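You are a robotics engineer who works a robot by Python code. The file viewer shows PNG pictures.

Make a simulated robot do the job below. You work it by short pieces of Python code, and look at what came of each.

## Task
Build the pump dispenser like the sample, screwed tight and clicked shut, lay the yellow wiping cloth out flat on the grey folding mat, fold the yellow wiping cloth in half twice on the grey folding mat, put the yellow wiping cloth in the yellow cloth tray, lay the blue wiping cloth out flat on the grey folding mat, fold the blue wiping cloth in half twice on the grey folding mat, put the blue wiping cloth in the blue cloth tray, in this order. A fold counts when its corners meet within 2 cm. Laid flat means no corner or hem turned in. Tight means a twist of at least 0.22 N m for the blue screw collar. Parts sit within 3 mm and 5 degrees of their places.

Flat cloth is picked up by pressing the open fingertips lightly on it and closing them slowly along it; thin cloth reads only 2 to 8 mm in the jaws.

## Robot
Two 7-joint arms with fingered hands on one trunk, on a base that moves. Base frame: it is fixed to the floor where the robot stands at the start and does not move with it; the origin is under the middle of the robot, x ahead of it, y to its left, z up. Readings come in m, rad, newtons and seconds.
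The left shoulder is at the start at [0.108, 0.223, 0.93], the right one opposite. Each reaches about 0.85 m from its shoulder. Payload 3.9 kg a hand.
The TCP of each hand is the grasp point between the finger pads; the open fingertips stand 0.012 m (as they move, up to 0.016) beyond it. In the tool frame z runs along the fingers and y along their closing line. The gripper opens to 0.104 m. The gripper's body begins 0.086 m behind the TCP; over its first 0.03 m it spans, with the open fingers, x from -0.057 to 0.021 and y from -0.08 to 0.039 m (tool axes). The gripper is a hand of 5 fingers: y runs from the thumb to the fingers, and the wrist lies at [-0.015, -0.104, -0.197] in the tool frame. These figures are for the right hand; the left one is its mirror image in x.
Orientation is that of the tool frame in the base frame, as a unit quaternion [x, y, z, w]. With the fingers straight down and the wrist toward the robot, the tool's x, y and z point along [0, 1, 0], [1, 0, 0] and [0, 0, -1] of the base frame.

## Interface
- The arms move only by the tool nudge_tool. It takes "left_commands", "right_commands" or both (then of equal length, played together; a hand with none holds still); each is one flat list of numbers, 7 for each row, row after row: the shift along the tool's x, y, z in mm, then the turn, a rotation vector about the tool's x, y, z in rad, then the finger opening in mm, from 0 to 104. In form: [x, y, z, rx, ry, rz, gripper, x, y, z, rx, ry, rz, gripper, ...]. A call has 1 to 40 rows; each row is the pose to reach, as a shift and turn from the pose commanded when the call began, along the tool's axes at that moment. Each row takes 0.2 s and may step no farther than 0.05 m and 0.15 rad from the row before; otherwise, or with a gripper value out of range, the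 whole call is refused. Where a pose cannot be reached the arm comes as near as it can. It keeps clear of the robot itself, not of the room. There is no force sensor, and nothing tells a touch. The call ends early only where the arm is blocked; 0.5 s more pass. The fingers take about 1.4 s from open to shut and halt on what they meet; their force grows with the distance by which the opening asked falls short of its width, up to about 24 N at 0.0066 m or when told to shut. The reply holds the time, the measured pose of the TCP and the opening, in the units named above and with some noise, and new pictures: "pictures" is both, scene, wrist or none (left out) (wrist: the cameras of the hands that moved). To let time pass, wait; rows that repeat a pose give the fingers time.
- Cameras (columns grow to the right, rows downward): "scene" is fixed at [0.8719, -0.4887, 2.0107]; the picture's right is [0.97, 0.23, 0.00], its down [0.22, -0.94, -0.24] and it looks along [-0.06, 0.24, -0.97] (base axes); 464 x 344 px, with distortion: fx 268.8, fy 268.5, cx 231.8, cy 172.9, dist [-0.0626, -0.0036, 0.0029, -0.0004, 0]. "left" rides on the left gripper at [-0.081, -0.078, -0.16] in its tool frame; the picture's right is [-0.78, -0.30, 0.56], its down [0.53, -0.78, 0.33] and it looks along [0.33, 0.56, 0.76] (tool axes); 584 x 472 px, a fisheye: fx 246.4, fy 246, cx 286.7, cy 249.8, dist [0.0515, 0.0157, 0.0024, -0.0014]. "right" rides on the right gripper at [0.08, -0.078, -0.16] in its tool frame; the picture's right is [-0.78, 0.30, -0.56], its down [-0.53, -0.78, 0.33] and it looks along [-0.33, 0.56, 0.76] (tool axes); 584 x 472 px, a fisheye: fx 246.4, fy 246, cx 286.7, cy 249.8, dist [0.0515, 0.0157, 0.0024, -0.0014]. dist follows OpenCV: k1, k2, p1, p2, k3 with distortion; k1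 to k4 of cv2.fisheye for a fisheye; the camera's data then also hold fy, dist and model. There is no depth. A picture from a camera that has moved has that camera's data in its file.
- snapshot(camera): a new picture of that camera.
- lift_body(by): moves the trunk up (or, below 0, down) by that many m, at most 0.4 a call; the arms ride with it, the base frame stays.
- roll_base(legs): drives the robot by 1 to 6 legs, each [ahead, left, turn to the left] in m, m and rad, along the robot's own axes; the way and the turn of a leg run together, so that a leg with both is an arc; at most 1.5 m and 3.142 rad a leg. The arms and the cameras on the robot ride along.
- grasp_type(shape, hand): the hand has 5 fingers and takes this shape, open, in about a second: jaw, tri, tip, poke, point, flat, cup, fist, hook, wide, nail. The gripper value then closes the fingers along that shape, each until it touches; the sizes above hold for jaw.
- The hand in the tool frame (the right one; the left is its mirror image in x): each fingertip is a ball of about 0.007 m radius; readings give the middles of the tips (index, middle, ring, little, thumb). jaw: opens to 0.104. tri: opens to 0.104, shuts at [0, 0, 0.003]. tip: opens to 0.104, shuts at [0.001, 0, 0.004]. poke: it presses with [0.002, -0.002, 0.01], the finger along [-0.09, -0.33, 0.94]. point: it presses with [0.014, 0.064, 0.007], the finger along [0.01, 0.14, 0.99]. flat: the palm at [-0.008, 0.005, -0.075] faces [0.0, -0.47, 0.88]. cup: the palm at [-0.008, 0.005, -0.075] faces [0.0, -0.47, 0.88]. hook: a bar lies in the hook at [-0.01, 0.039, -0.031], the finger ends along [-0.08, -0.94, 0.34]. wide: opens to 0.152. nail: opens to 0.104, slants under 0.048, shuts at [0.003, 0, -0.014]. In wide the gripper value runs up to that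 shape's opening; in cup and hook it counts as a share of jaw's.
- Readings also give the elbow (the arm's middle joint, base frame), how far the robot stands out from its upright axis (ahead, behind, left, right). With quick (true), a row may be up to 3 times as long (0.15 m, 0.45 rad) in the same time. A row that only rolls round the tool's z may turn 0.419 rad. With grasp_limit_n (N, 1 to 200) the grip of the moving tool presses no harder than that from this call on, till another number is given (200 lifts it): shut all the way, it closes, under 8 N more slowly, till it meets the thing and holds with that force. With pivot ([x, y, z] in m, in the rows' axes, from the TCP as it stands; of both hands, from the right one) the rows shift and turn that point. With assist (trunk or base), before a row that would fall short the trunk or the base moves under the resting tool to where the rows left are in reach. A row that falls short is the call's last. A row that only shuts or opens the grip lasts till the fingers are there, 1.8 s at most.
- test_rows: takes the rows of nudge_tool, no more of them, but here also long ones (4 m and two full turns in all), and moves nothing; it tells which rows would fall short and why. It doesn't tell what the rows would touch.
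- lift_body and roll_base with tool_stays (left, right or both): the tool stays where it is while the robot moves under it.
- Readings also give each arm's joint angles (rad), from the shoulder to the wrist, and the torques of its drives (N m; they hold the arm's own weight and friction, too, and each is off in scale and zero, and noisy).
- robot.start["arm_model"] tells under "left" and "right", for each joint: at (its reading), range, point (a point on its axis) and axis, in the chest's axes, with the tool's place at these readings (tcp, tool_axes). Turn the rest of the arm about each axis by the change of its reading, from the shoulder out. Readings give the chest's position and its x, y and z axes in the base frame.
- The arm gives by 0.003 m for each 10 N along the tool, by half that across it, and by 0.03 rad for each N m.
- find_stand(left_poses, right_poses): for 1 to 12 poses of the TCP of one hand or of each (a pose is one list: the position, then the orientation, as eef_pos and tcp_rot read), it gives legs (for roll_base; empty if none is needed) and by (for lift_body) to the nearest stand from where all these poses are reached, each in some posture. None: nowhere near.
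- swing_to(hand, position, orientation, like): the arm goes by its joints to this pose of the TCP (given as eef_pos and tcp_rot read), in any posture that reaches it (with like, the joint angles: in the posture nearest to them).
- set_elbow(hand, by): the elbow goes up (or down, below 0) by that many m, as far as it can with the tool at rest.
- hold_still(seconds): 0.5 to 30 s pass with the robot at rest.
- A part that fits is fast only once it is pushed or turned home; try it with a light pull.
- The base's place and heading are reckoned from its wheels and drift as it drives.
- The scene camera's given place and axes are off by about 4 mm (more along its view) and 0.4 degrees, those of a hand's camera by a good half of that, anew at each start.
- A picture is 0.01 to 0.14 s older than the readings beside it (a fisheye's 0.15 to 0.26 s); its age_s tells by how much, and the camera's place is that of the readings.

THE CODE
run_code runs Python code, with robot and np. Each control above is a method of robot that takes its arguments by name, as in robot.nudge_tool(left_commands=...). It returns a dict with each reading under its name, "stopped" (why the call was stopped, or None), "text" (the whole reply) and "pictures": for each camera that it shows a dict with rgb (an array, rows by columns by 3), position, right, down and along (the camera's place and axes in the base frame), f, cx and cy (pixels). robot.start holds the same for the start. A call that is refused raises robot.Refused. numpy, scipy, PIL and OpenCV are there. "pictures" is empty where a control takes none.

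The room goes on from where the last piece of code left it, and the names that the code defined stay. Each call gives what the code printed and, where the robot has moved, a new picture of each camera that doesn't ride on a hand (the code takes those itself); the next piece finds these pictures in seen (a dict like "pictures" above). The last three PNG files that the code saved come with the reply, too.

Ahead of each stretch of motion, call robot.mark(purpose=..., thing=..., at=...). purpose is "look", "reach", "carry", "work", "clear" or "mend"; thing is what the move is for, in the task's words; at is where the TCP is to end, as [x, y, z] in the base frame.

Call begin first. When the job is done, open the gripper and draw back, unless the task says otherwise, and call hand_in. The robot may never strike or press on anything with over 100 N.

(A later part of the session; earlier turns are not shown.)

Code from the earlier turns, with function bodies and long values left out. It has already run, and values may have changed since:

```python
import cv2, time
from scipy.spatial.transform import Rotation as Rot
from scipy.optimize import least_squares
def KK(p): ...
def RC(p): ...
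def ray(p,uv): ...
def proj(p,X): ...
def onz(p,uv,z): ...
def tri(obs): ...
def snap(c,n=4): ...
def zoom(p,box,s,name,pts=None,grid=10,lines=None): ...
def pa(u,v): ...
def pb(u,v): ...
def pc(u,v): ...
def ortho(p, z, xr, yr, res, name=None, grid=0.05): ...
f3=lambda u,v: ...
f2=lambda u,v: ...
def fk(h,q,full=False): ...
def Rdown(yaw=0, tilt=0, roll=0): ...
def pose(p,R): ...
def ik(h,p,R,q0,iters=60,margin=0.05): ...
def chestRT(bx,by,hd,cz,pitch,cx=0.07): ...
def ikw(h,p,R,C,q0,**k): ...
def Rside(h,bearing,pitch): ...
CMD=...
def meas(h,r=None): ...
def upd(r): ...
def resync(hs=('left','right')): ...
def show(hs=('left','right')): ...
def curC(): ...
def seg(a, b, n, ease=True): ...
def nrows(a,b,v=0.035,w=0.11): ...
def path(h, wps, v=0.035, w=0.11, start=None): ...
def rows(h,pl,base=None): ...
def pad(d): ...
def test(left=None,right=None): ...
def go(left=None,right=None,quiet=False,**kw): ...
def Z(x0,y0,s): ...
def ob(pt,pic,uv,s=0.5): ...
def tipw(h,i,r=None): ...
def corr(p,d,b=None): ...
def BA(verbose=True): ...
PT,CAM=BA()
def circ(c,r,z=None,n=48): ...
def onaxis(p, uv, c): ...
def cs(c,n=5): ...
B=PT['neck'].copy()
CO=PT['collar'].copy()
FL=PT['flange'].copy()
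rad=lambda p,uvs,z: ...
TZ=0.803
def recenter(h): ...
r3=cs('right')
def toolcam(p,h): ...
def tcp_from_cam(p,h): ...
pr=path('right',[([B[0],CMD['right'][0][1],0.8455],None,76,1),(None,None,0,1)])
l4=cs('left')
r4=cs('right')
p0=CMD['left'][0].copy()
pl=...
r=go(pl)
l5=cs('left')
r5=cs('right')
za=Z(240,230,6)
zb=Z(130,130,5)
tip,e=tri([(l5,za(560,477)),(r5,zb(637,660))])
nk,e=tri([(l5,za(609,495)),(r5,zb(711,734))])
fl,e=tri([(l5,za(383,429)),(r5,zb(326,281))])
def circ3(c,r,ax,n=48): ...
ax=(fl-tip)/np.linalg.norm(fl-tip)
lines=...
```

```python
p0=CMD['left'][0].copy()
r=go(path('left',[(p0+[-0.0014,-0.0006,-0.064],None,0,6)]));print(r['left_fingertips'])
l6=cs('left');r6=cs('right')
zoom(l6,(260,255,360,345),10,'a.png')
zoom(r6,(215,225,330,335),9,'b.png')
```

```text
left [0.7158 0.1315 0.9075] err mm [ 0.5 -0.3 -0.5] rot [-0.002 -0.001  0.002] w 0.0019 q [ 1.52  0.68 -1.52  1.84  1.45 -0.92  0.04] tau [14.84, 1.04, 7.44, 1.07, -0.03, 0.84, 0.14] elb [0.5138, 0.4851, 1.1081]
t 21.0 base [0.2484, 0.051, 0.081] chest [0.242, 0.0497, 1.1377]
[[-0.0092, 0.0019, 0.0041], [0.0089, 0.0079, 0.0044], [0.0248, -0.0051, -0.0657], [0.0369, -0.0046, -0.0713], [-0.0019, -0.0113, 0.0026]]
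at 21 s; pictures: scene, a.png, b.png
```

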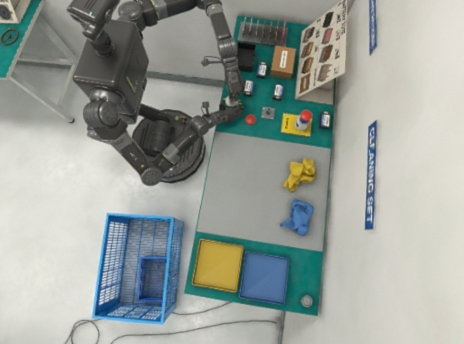

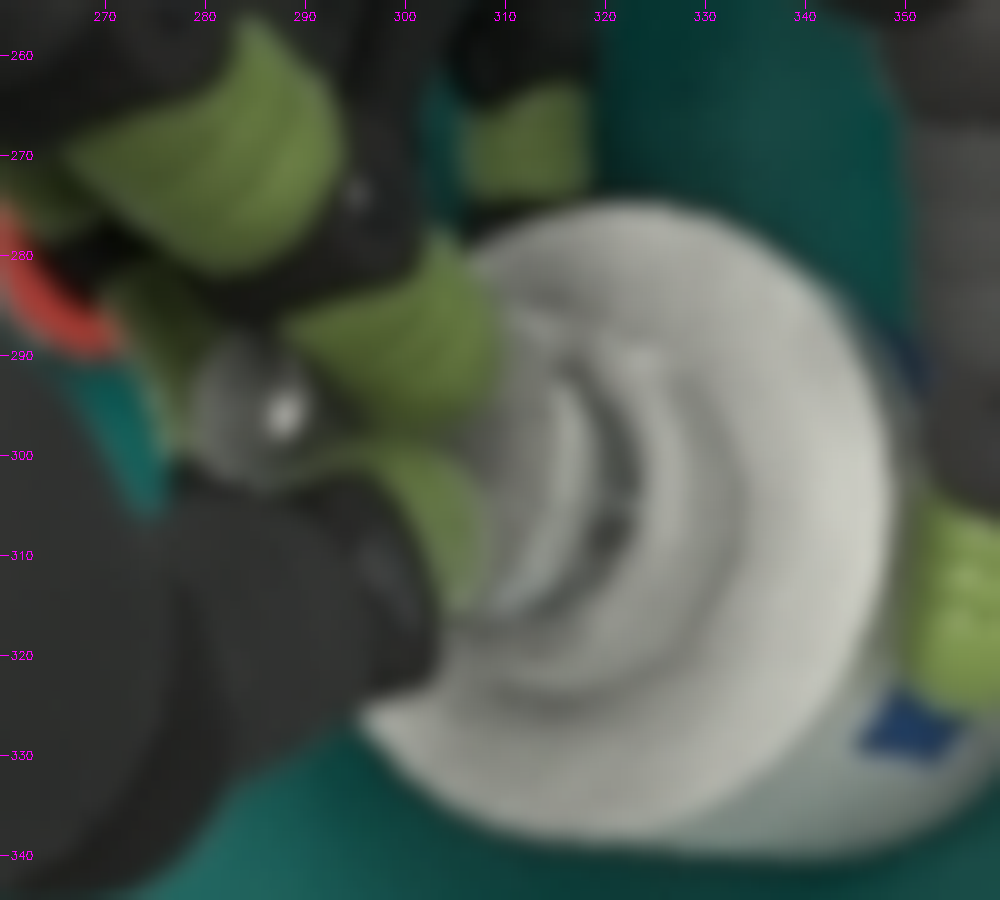

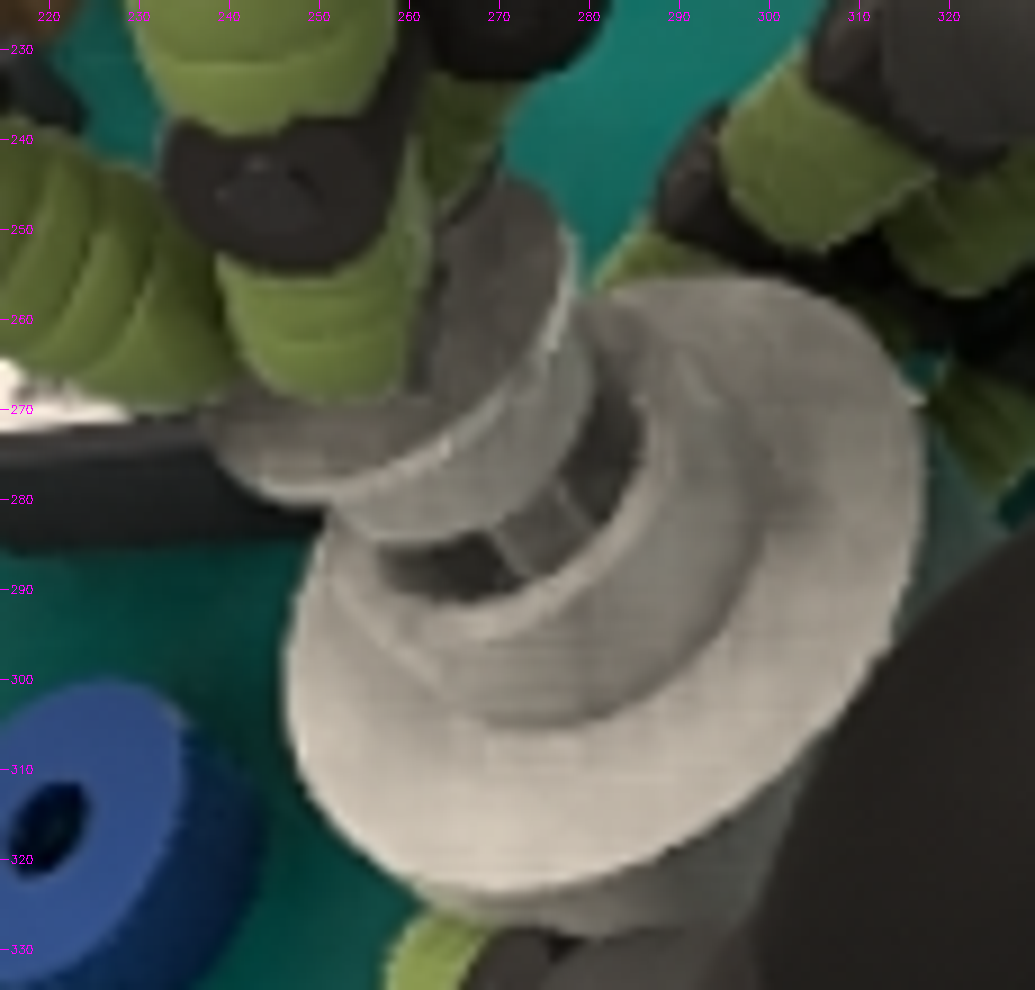

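```python
def fitcirc(obs,c0,r0,fix_r=False,fix_z=False):
    def res(x):
        r=r0 if fix_r else x[3];z=c0[2] if fix_z else x[2];o=[]
        for p,uvs in obs:
            C=proj(p,circ([x[0],x[1],z],r,n=360));a=C[:-1];d=C[1:]-a
            for uv in uvs:
                t=np.clip(((uv-a)*d).sum(1)/(d*d).sum(1),0,1);e=uv-(a+t[:,None]*d);i=np.argmin((e*e).sum(1))
                o.append((e[i][0]*d[i][1]-e[i][1]*d[i][0])/np.linalg.norm(d[i]))
        return np.r_[o,(x[2]-c0[2])*1,(x[3]-r0)*1]
    s=least_squares(res,np.r_[c0,r0],x_scale=1e-3,diff_step=None);return s.x,np.round(np.sqrt(np.mean(s.fun**2)),2)
za=Z(260,255,10);zb=Z(215,225,9)
A=lambda z,l:[z(*v) for v in l]
nk=fitcirc([(l6,A(za,[(570,355),(630,420),(643,480),(625,550),(570,610)])),(r6,A(zb,[(380,565),(450,603),(550,575),(625,495),(645,430),(630,355)]))],[0.715,0.131,0.8745],0.0118);print('neck',nk)
pg=fitcirc([(l6,A(za,[(570,390),(590,450),(575,530),(535,595)])),(r6,A(zb,[(345,525),(410,545),(500,520),(570,455),(593,390)]))],[0.715,0.131,0.881],0.0107);print('plug',pg)
sh=fitcirc([(l6,A(za,[(640,200),(800,275),(895,490),(820,715),(600,840),(420,780)])),(r6,A(zb,[(285,670),(350,835),(490,890),(700,830),(890,630),(922,470),(860,320),(740,275)]))],[0.715,0.131,0.861],0.03);print('shoulder',sh)
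```

```text
neck (array([0.7158, 0.1307, 0.8754, 0.0125]), np.float64(0.54))
plug (array([0.7166, 0.1314, 0.8812, 0.0118]), np.float64(0.92))
shoulder (array([0.7155, 0.1312, 0.8617, 0.0299]), np.float64(0.37))
at 21 s; pictures: none, as the robot has not moved
```

```python
p0=CMD['left'][0].copy()
r=go(path('left',[(p0+[-0.0007,-0.0005,-0.003],None,0,1),(p0+[-0.0007,-0.0005,-0.016],None,0,4)]));print(r['left_fingertips'])
l6=cs('left');r6=cs('right');B=np.array([0.7156,0.131,0.875])
lines=[circ(B,.016,.877),circ(B,.03,.8617)]
zoom(l6,(260,255,360,345),10,'a.png',lines=lines)
zoom(r6,(215,225,330,335),9,'b.png',lines=lines)
```

```text
left [0.7151 0.1312 0.8913] err mm [ 0.5 -0.1 -0.7] rot [-0.002 -0.001  0.002] w 0.001 q [ 1.49  0.68 -1.53  1.83  1.42 -0.9   0.04] tau [14.47, 1.16, 7.4, 1.7, -0.07, 0.85, 0.14] elb [0.5143, 0.4821, 1.0978]
t 22.4 base [0.2484, 0.051, 0.081] chest [0.2419, 0.0497, 1.1377]
[[-0.0079, 0.0007, 0.0034], [0.0092, 0.0078, 0.0049], [0.0248, -0.0051, -0.0657], [0.0369, -0.0046, -0.0713], [-0.0019, -0.0113, 0.0026]]
at 22 s; pictures: scene, a.png, b.png
```

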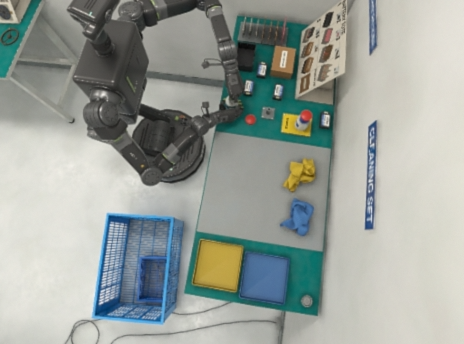

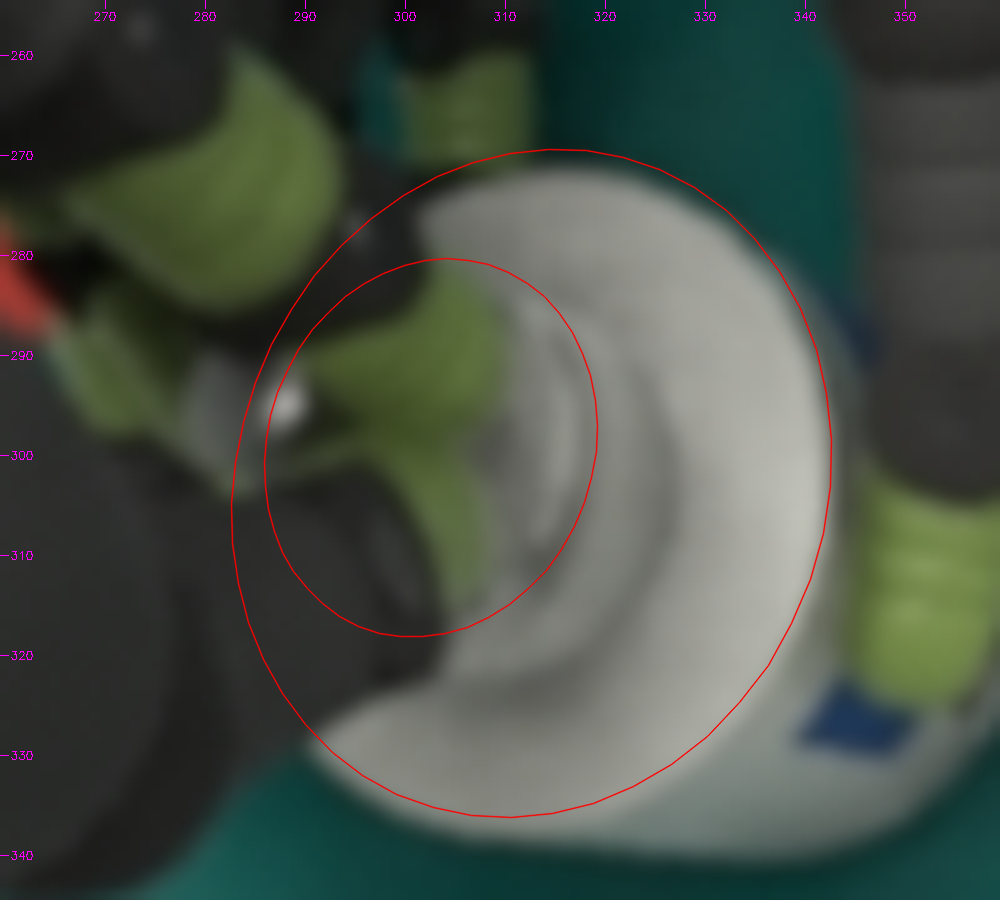

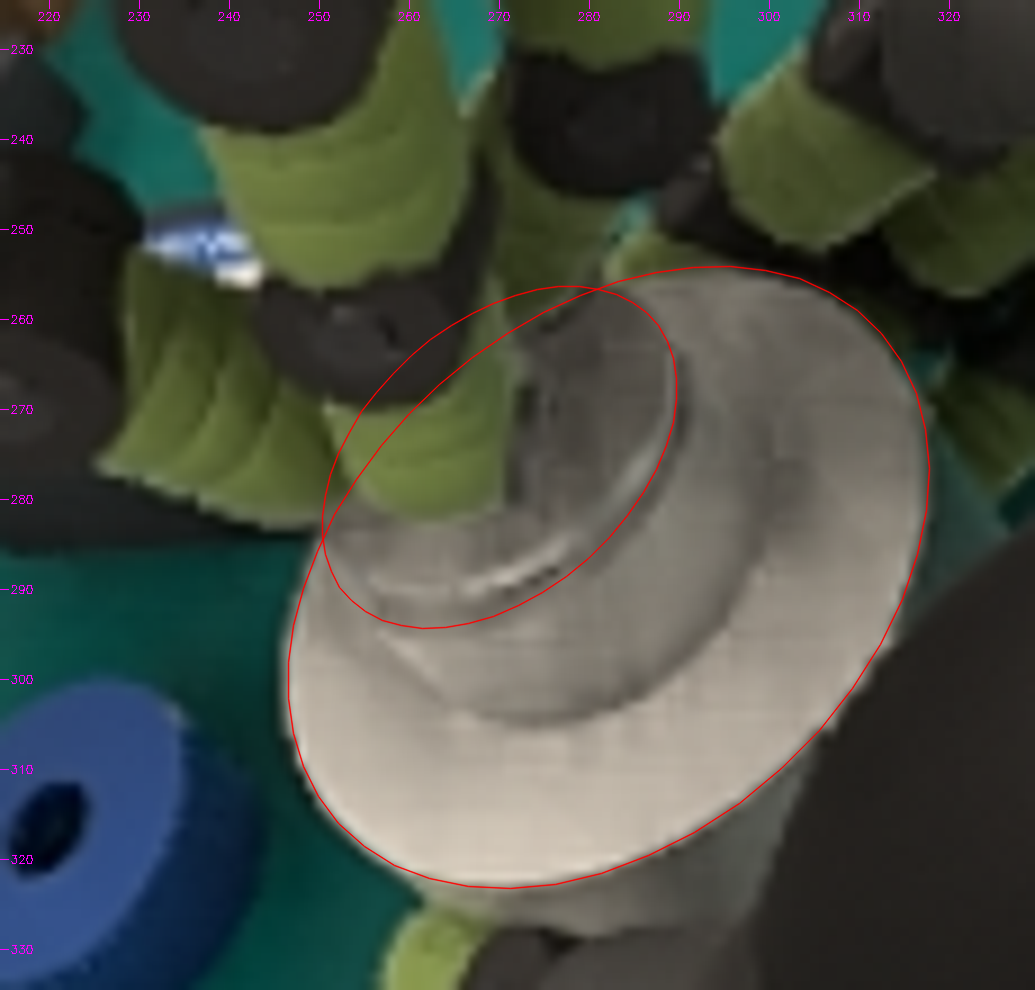

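```python
p0=CMD['left'][0].copy()
r=go(path('left',[(p0+[0,0,-0.002],None,0,1),(None,None,26,1)]),quiet=True)
robot.mark(purpose='reach',thing='blue screw collar',at=[float(CO[0]),float(CO[1]),0.817])
pl=path('left',[(p0+[0,0,0.03],None,36,2),([CO[0]+0.004,CO[1]-0.035,0.915],Rdown(-43),54,3),([CO[0],CO[1],0.875],Rdown(-35),60,2),([CO[0],CO[1],0.84],None,60,2)])
test(pl);r=go(pl)
l7=cs('left');r7=cs('right')
lines=[circ(B,.016,.877),circ(B,.03,.8617),circ(CO,.021),circ(B,.0058,.899)]
zoom(l7,(250,230,450,380),5,'a.png',lines=lines)
zoom(r7,(175,215,330,345),7,'b.png',lines=lines)
```

```text
every row is in reach
left fingertips at the last pose, as now bent (base frame): [[0.716, 0.214, 0.835], [0.726, 0.228, 0.835], [0.713, 0.256, 0.895], [0.718, 0.266, 0.901], [0.687, 0.244, 0.836]]
left [0.702  0.2315 0.8398] err mm [-1.1 -0.7 -0.2] rot [-0.002 -0.005  0.   ] w 0.0594 q [ 1.4   0.95 -1.6   2.    1.03 -0.84  0.52] tau [12.32, 2.05, 7.12, 2.12, -0.33, 0.73, 0.14] elb [0.4434, 0.5454, 1.0858]
t 26.8 base [0.2484, 0.051, 0.081] chest [0.2425, 0.0507, 1.1387]
at 27 s; pictures: scene, a.png, b.png
```

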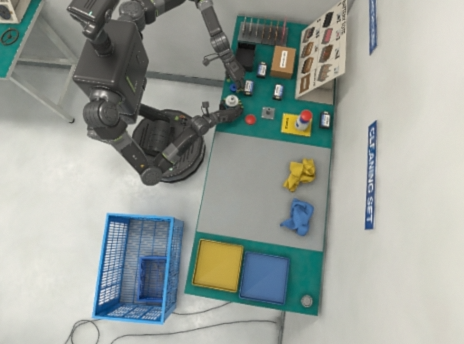

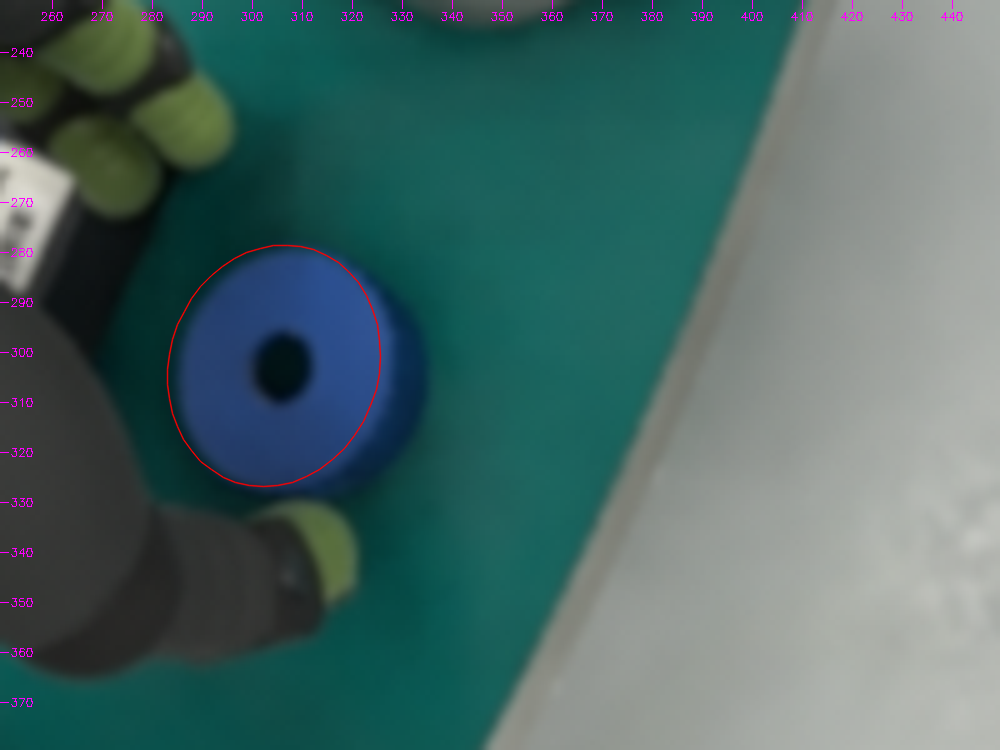

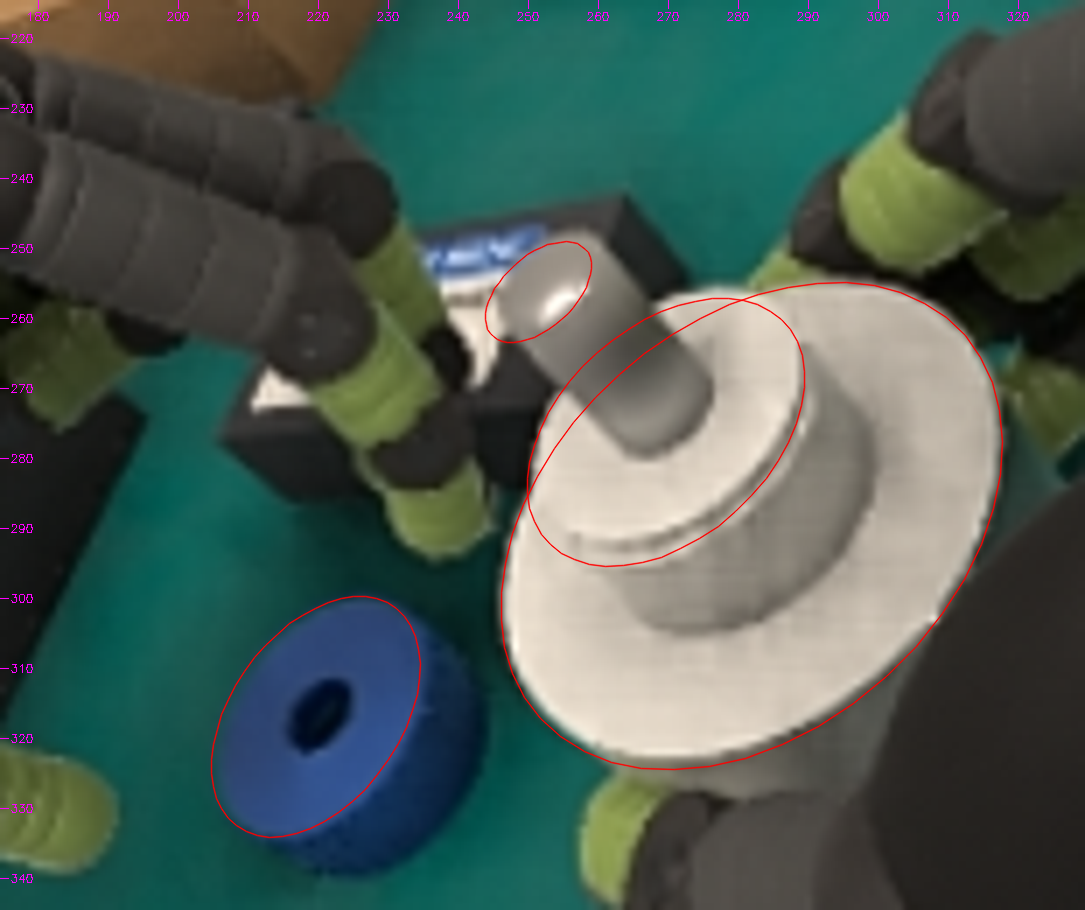

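```python
r=go(path('left',[([0.7028,0.2325,0.8165],None,56,3),(None,None,0,1)]),grasp_limit_n=12);print(r['left_fingertips'])
if 0.033<r['left_width']<0.046:
    robot.mark(purpose='carry',thing='blue screw collar',at=[float(B[0]),float(B[1]),0.88])
    p0=CMD['left'][0].copy()
    pl=path('left',[(p0+[0,0,0.05],None,0,3),([0.706,0.205,0.915],None,0,2),([B[0],B[1],0.92],None,0,4)])
    r=go(pl);print(r['left_fingertips'])
l8=cs('left');r8=cs('right')
lines=[circ(B,.016,.877),circ(B,.03,.8617),circ(B,.0058,.899)]
zoom(l8,(255,255,365,350),9,'a.png',lines=lines)
zoom(r8,(195,195,330,335),7,'b.png',lines=lines)
```

```text
left [0.7011 0.2326 0.8156] err mm [-1.7  0.1 -0.9] rot [-0.003 -0.004  0.   ] w 0.0361 q [ 1.34  0.94 -1.61  1.98  0.98 -0.8   0.53] tau [12.35, 2.2, 7.16, 1.93, -0.31, 0.84, 0.09] elb [0.4452, 0.5414, 1.0758]
t 29.0 base [0.2484, 0.051, 0.081] chest [0.2425, 0.0507, 1.1386]
[[-0.0091, 0.0235, 0.0049], [0.0091, 0.0243, 0.0025], [0.0254, -0.0073, -0.0573], [0.0366, -0.0083, -0.0628], [-0.0003, -0.0262, 0.0035]]
left [0.7159 0.1322 0.9195] err mm [ 0.3  1.2 -0.5] rot [-0.005 -0.003  0.   ] w 0.0345 q [ 1.54  0.67 -1.52  1.98  1.09 -1.08  0.72] tau [14.37, 1.04, 7.26, 1.07, -0.52, 0.82, 0.15] elb [0.5188, 0.4825, 1.1102]
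t 31.4 base [0.2484, 0.051, 0.081] chest [0.2425, 0.0497, 1.1387]
[[-0.0078, 0.0222, 0.0049], [0.0086, 0.024, 0.003], [0.0246, -0.0043, -0.0661], [0.0367, -0.0053, -0.0697], [-0.0003, -0.0262, 0.0035]]
at 31 s; pictures: scene, a.png, b.png
```

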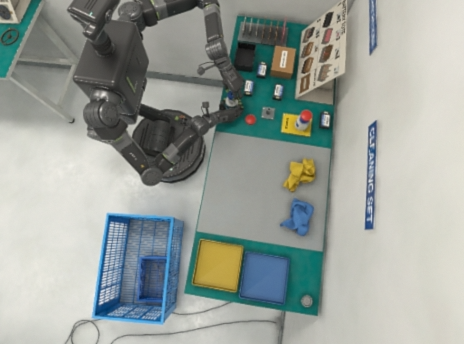

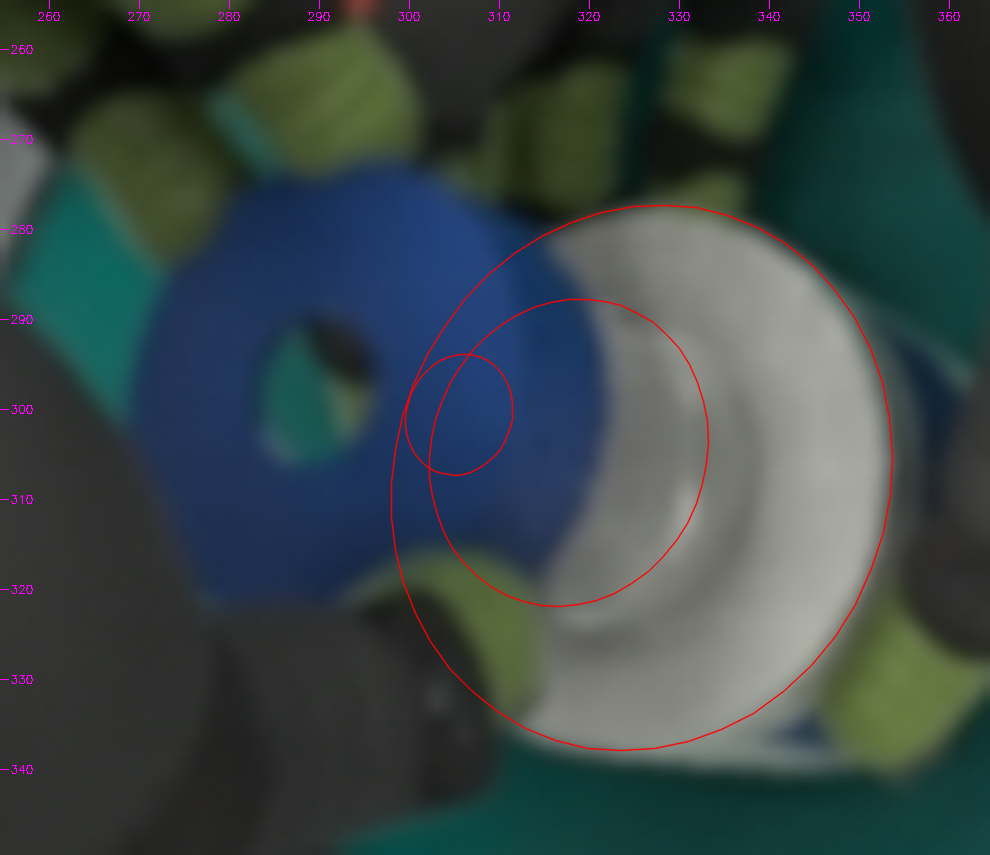

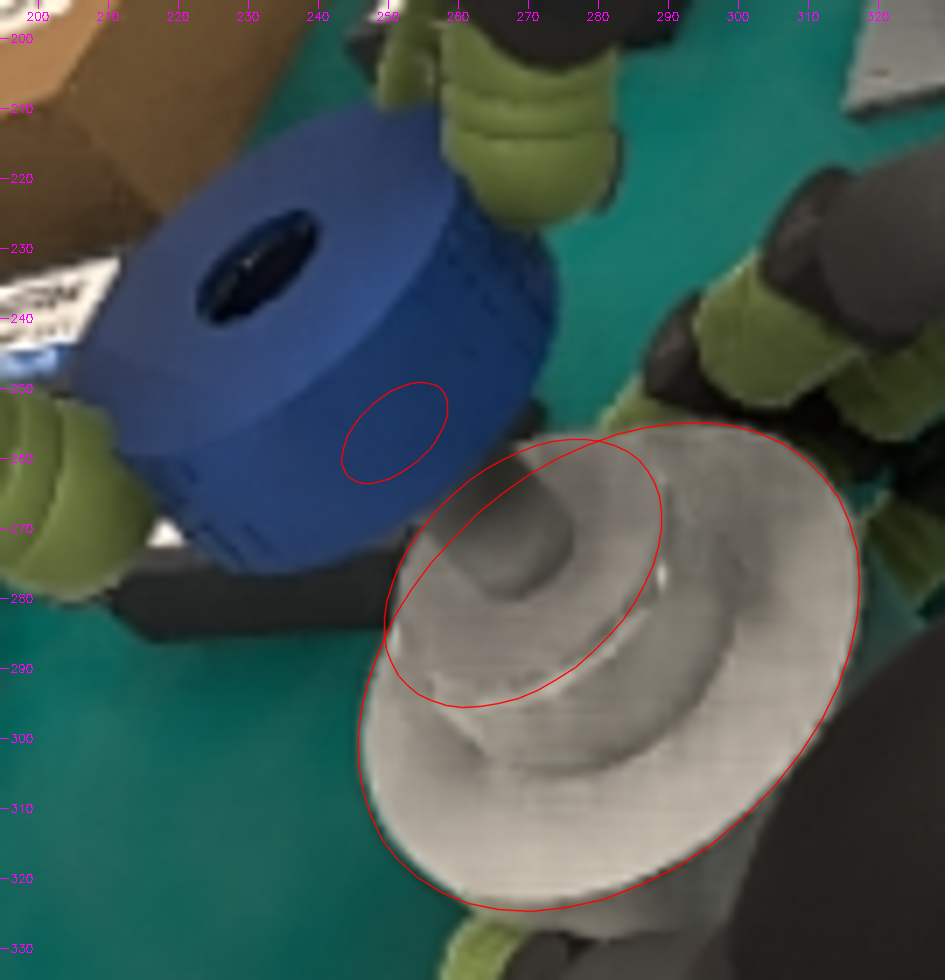

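```python
za=Z(255,255,9);zb=Z(195,195,7)
hc,e=tri([(l8,za(318,391)),(r8,zb(258,267))]);print('hole',hc,e)
sh=fitcirc([(l8,A(za,[(680,208),(820,280),(890,440),(860,595),(750,718),(620,752)])),(r8,A(zb,[(358,740),(415,865),(520,902),(700,835),(835,690),(860,570),(810,465),(690,422)]))],[0.715,0.131,0.861],0.03);print('shoulder',sh)
top=fitcirc([(l8,A(za,[(130,400),(150,300),(235,190),(370,160),(490,230),(525,340)])),(r8,A(zb,[(75,365),(160,220),(300,125),(380,105),(455,200),(380,320),(250,425),(160,455)]))],hc,0.021);print('top',top)
bot=fitcirc([(l8,A(za,[(560,255),(605,350),(605,470),(560,560)])),(r8,A(zb,[(230,562),(280,574),(400,530),(500,430),(553,330)]))],hc-[0,0,.016],0.021,fix_r=True);print('bottom',bot)
print(onz(toolcam(l8,'left'),za(318,391),0.9195-hc[2]),tcp_from_cam(l8,'left')[0])
lines=[circ(hc,.021),circ(hc,.021,hc[2]-.016),circ(hc,.0063)]
zoom(l8,(255,255,365,350),9,'a.png',lines=lines)
zoom(r8,(195,195,330,335),7,'b.png',lines=lines)
```

```text
hole [0.718  0.1334 0.9187] [array([-0.4, -0.4]), array([-0.2,  0.7])]
shoulder (array([0.7162, 0.1314, 0.8614, 0.0299]), np.float64(0.48))
top (array([0.7177, 0.1327, 0.9194, 0.0205]), np.float64(0.35))
bottom (array([0.7178, 0.133 , 0.9036, 0.021 ]), np.float64(0.49))
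[0.0023 0.0003 0.0008] [0.7161 0.1319 0.9192]
at 31 s; pictures: a.png, b.png
```

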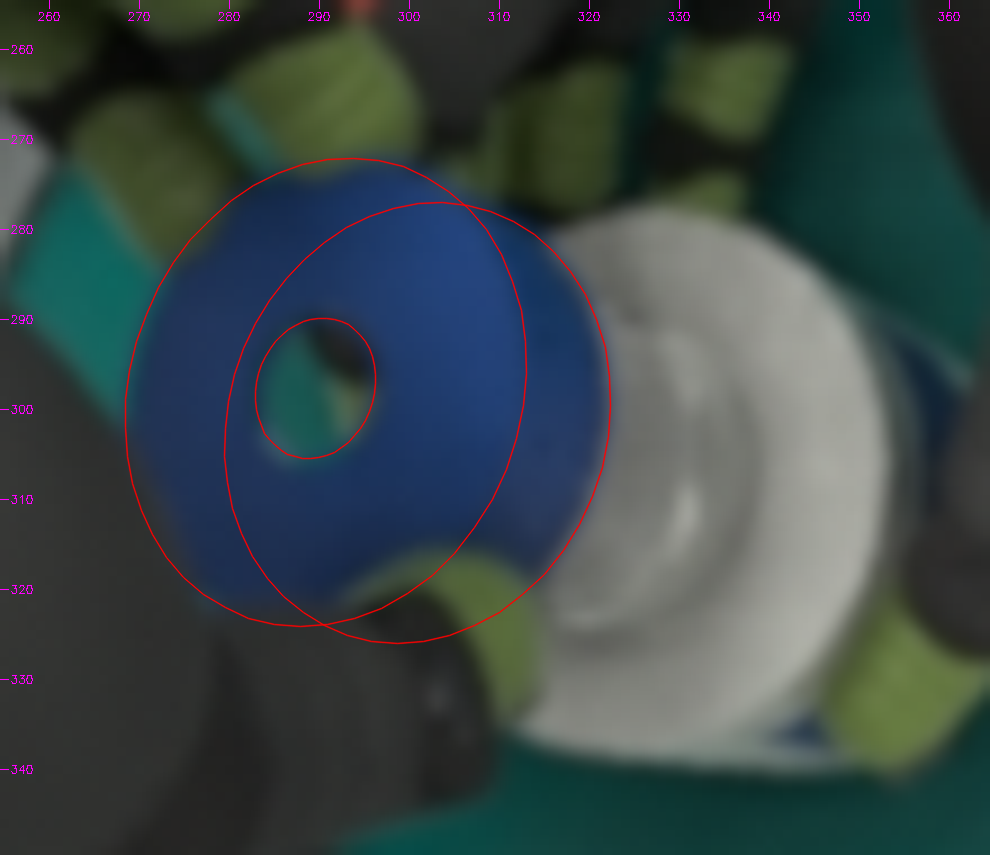

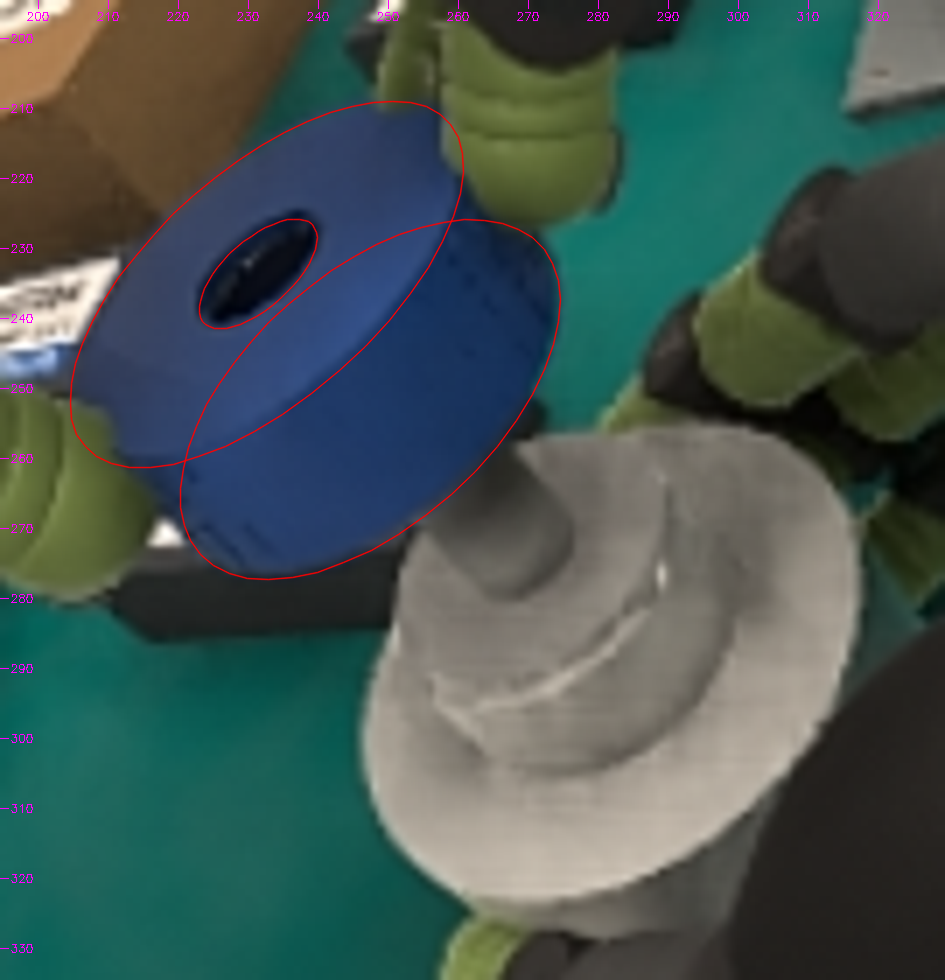

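```python
p0=CMD['left'][0].copy()
r=go(path('left',[(p0+[-0.0016,-0.0016,-0.016],None,0,3)]));print(r['left_fingertips'])
l9=cs('left');r9=cs('right')
zoom(l9,(255,255,365,350),9,'a.png')
zoom(r9,(205,205,325,330),8,'b.png')
```

```text
left [0.7139 0.1282 0.9039] err mm [-0.1 -1.2 -0.1] rot [-0.004 -0.002 -0.001] w 0.0345 q [ 1.53  0.66 -1.55  1.98  1.05 -1.05  0.74] tau [13.89, 1.27, 7.42, 1.37, -0.48, 0.79, 0.14] elb [0.519, 0.4783, 1.1059]
t 32.5 base [0.2484, 0.051, 0.081] chest [0.2437, 0.0489, 1.1368]
[[-0.0078, 0.0222, 0.0049], [0.0086, 0.024, 0.003], [0.0246, -0.0043, -0.0661], [0.0367, -0.0053, -0.0697], [-0.0003, -0.0262, 0.0035]]
at 33 s; pictures: scene, a.png, b.png
```

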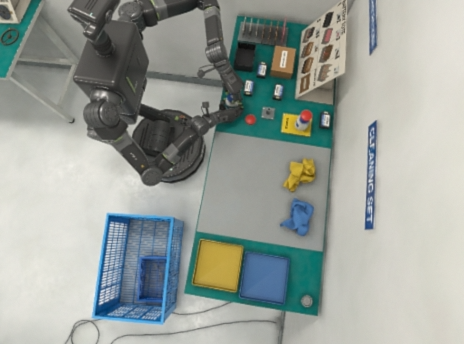

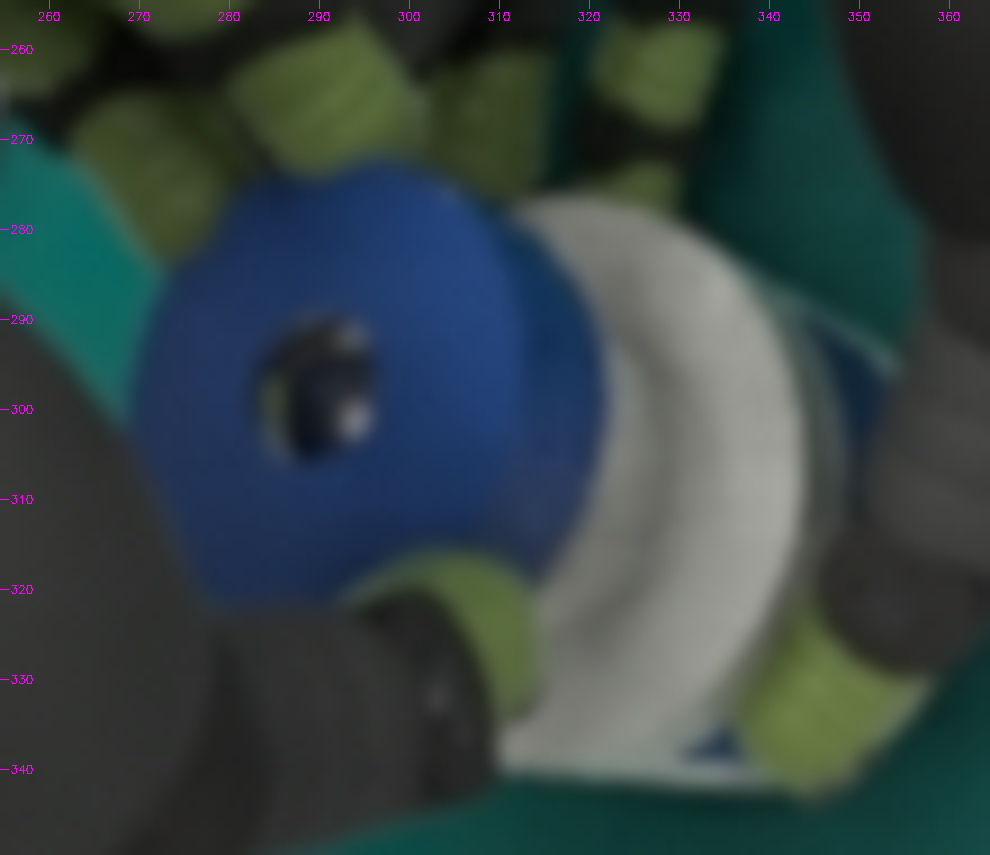

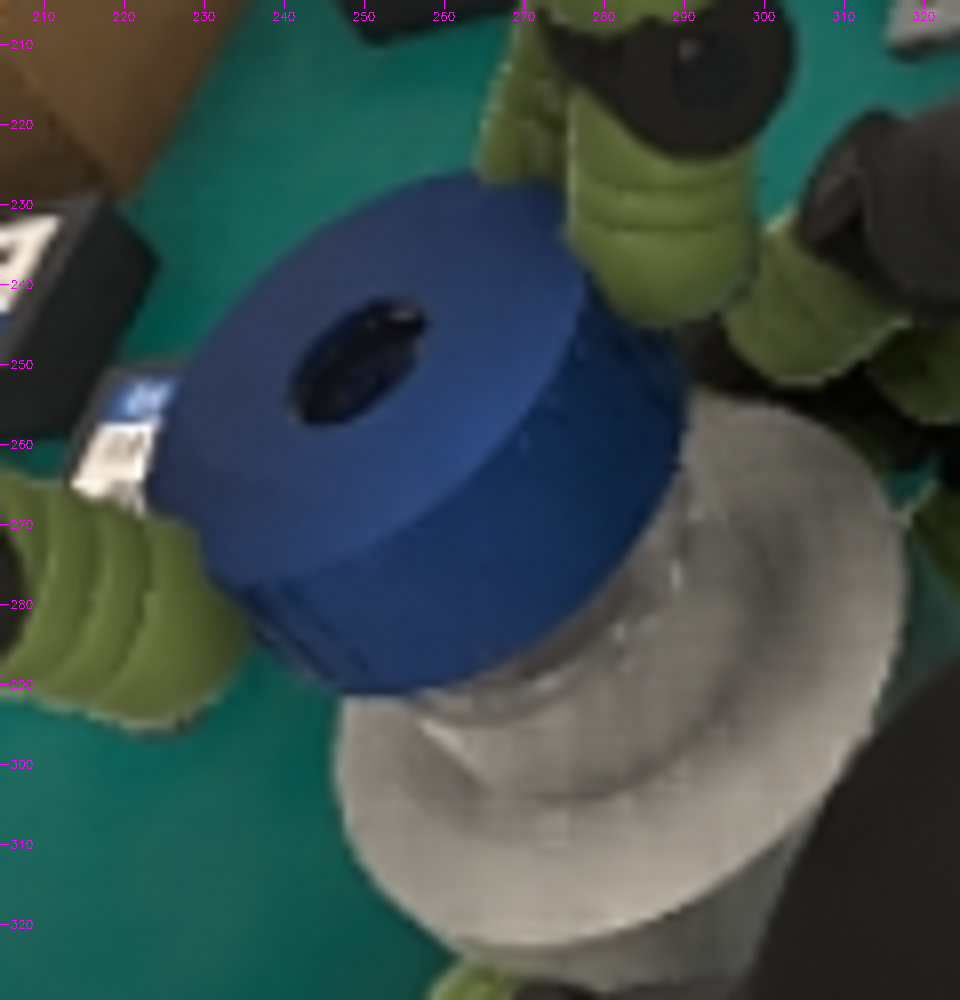

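```python
p0=CMD['left'][0].copy()
r=go(path('left',[(p0+[-0.0002,0.0009,-0.001],None,0,1),(p0+[-0.0002,0.0009,-0.018],None,0,5)]));print(r['left_fingertips'])
l9=cs('left');r9=cs('right')
zoom(l9,(255,255,365,350),9,'a.png')
zoom(r9,(215,215,335,335),8,'b.png',lines=[circ(B,.021,.886),circ(B,.03,.8617)])
```

```text
left [0.7154 0.13   0.8858] err mm [ 1.6 -0.3 -0.2] rot [-0.004 -0.002 -0.001] w 0.0339 q [ 1.49  0.66 -1.56  1.97  1.01 -1.03  0.75] tau [13.7, 0.27, 7.53, 1.24, -0.44, 0.83, 0.06] elb [0.5179, 0.4811, 1.0957]
t 34.1 base [0.2484, 0.051, 0.081] chest [0.2437, 0.049, 1.1368]
[[-0.0078, 0.0222, 0.0049], [0.0094, 0.0234, 0.0034], [0.0246, -0.0043, -0.0661], [0.0367, -0.0053, -0.0697], [-0.0003, -0.0262, 0.0035]]
at 34 s; pictures: scene, a.png, b.png
```

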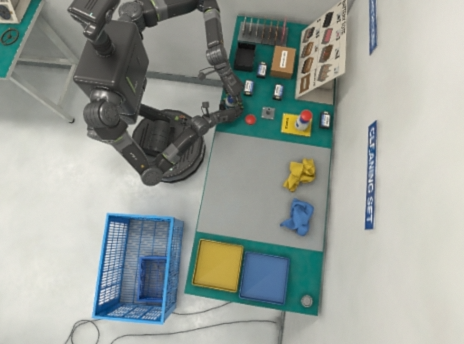

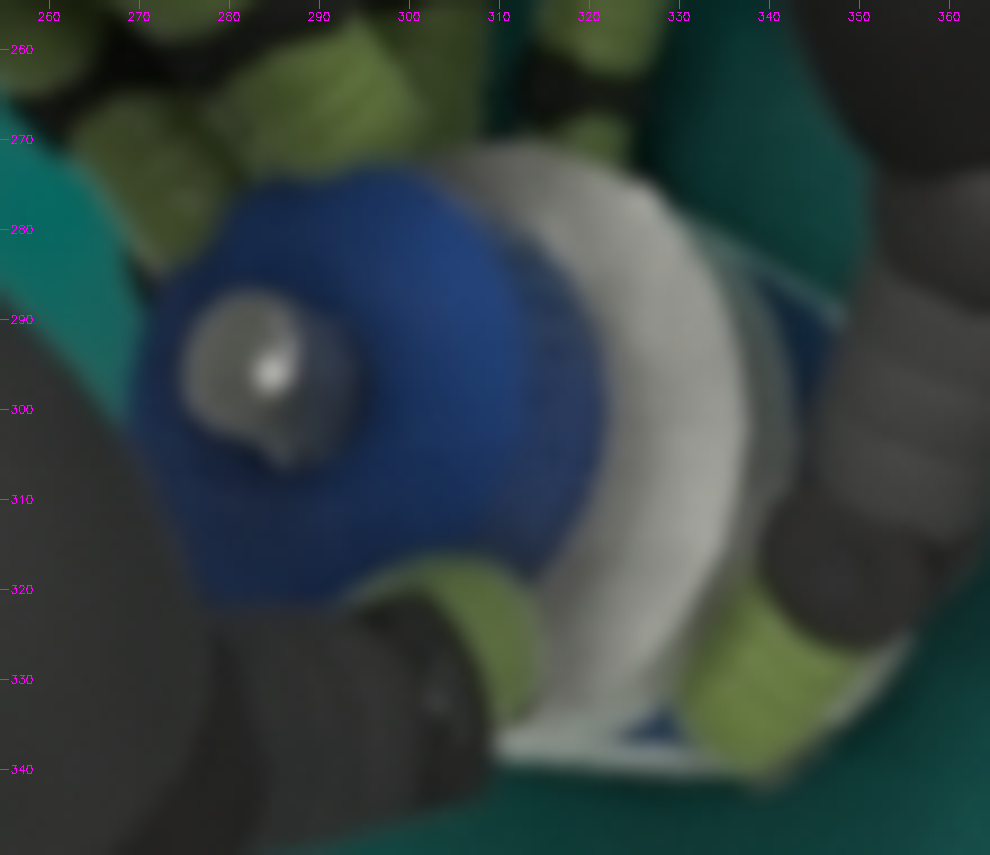

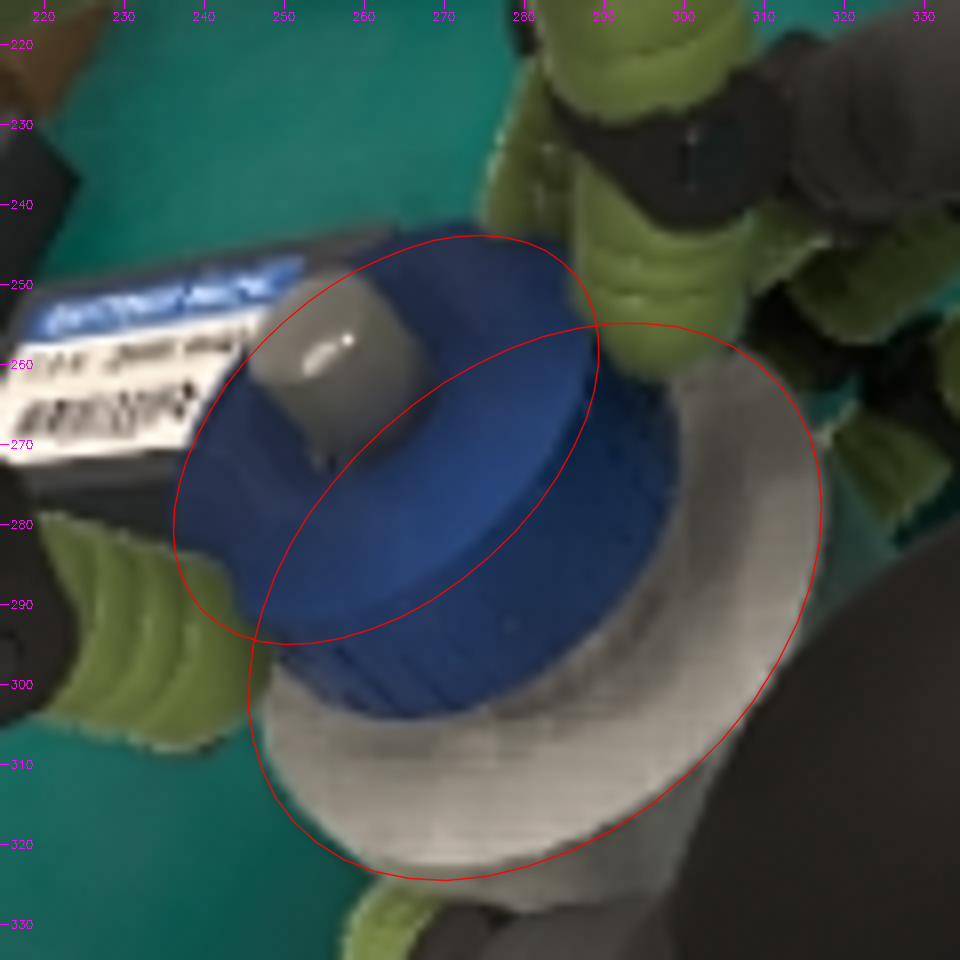

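```python
def Rz(d): return Rot.from_euler('z',d,degrees=True).as_matrix()
def turn(h,axis,deg,dz,n,g=None,start=None):
    p,R,g0=start or CMD[h];out=[];a=np.array([axis[0],axis[1],0])
    for i in range(1,n+1):
        s=i/n;out.append((a+Rz(deg*s)@(p-a)+[0,0,dz*s],Rz(deg*s)@R,g0 if g is None else g))
    return out
def yaw_of(R): return np.degrees(np.arctan2(R[1,1],R[0,1]))
def collar_z(p):
    # height of the collar's lower edge from the right camera, against the bottle's shoulder edge in the same picture
    im=p['rgb'].astype(np.float32);blue=im[...,2]-im[...,0];gray=im.mean(2)
    def samp(I,X):
        uv=proj(p,X).astype(np.float32);return cv2.remap(I,uv[:,0][None],uv[:,1][None],cv2.INTER_LINEAR)[0]
    b=np.degrees(np.arctan2(*(p['position'][:2]-B[:2])[::-1]));zs=np.arange(0.856,0.878,0.0001);o=[];o2=[]
    for a in np.radians(b+np.arange(-40,41,5)):
        v=samp(blue,np.c_[np.full(len(zs),B[0]+.021*np.cos(a)),np.full(len(zs),B[1]+.021*np.sin(a)),zs]);g=np.convolve(np.gradient(v),np.ones(7)/7,'same');o.append(zs[np.argmax(g)])
    zs=np.arange(0.856,0.867,0.0001)
    for a in np.radians(b+np.arange(-50,1,5)):
        v=samp(gray,np.c_[np.full(len(zs),B[0]+.03*np.cos(a)),np.full(len(zs),B[1]+.03*np.sin(a)),zs]);g=np.convolve(np.gradient(v),np.ones(7)/7,'same');o2.append(zs[np.argmax(g)])
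    return np.round([np.median(o),np.median(o2),np.median(o)-np.median(o2)],4)
print(collar_z(r9))
AX=CMD['left'][0]+CMD['left'][1]@[0.0018,0.0003,0];print(AX)
pl=path('left',[(CMD['left'][0]+[0,0,-0.002],None,0,1)]);pl+=turn('left',AX,-120,-0.001,12,start=pl[-1])
t=test(pl)
```

```text
[0.8722 0.8626 0.0096]
[0.7151 0.1316 0.886 ]
every row is in reach
left fingertips at the last pose, as now bent (base frame): [[0.692, 0.131, 0.878], [0.699, 0.115, 0.878], [0.73, 0.112, 0.948], [0.737, 0.102, 0.952], [0.739, 0.144, 0.879]]
at 34 s; pictures: scene
```

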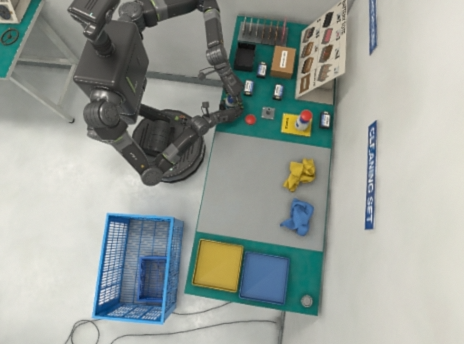

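```python
robot.mark(purpose='work',thing='blue screw collar',at=[0.715,0.131,0.883])
go(right=path('right',[(None,None,0,1)]),grasp_limit_n=24)
r=go(pl,grasp_limit_n=12);print(r['left_fingertips']);show(['right'])
l10=cs('left');r10=cs('right');print(collar_z(r10))
zoom(l10,(240,240,380,360),7,'a.png')
zoom(r10,(215,215,335,335),8,'b.png',lines=[circ(B,.021,.886),circ(B,.03,.8617)])
```

```text
right [0.717  0.1365 0.8468] err mm [1.3 0.1 1.3] rot [-0.     0.002 -0.004] w 0.0468 q [ 0.48  0.46 -0.84  1.9  -2.74  0.58 -1.62] tau [10.54, 1.56, 5.54, 5.04, -0.29, -0.91, 0.06] elb [0.4385, -0.2951, 0.8614]
t 34.8 base [0.2484, 0.051, 0.081] chest [0.2437, 0.0489, 1.1368]
left [0.7161 0.1314 0.8839] err mm [ 1.5 -2.   0.9] rot [-0.005  0.003 -0.002] w 0.034 q [ 1.49  0.23 -1.47  1.06  2.02 -1.78 -1.9 ] tau [16.8, 0.4, 5.81, 1.45, 0.39, 0.25, 0.03] elb [0.5793, 0.3541, 1.0907]
t 38.1 base [0.2484, 0.051, 0.081] chest [0.2434, 0.0483, 1.1394]
[[-0.0074, 0.022, 0.0028], [0.0096, 0.0236, 0.0034], [0.0246, -0.0043, -0.0661], [0.0367, -0.0053, -0.0697], [-0.0011, -0.0263, 0.0032]]
right [0.7163 0.1364 0.8458] err mm [ 0.6 -0.   0.3] rot [ 0.001  0.001 -0.006] w 0.0458 q [ 0.48  0.46 -0.84  1.9  -2.74  0.58 -1.62] tau [10.03, 1.75, 4.66, 6.04, -0.05, -1.03, 0.03] elb [0.4353, -0.2915, 0.8668]
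t 38.1 base [0.2484, 0.051, 0.081] chest [0.2434, 0.0483, 1.1394]
[0.8695 0.8617 0.0078]
at 38 s; pictures: scene, a.png, b.png
```

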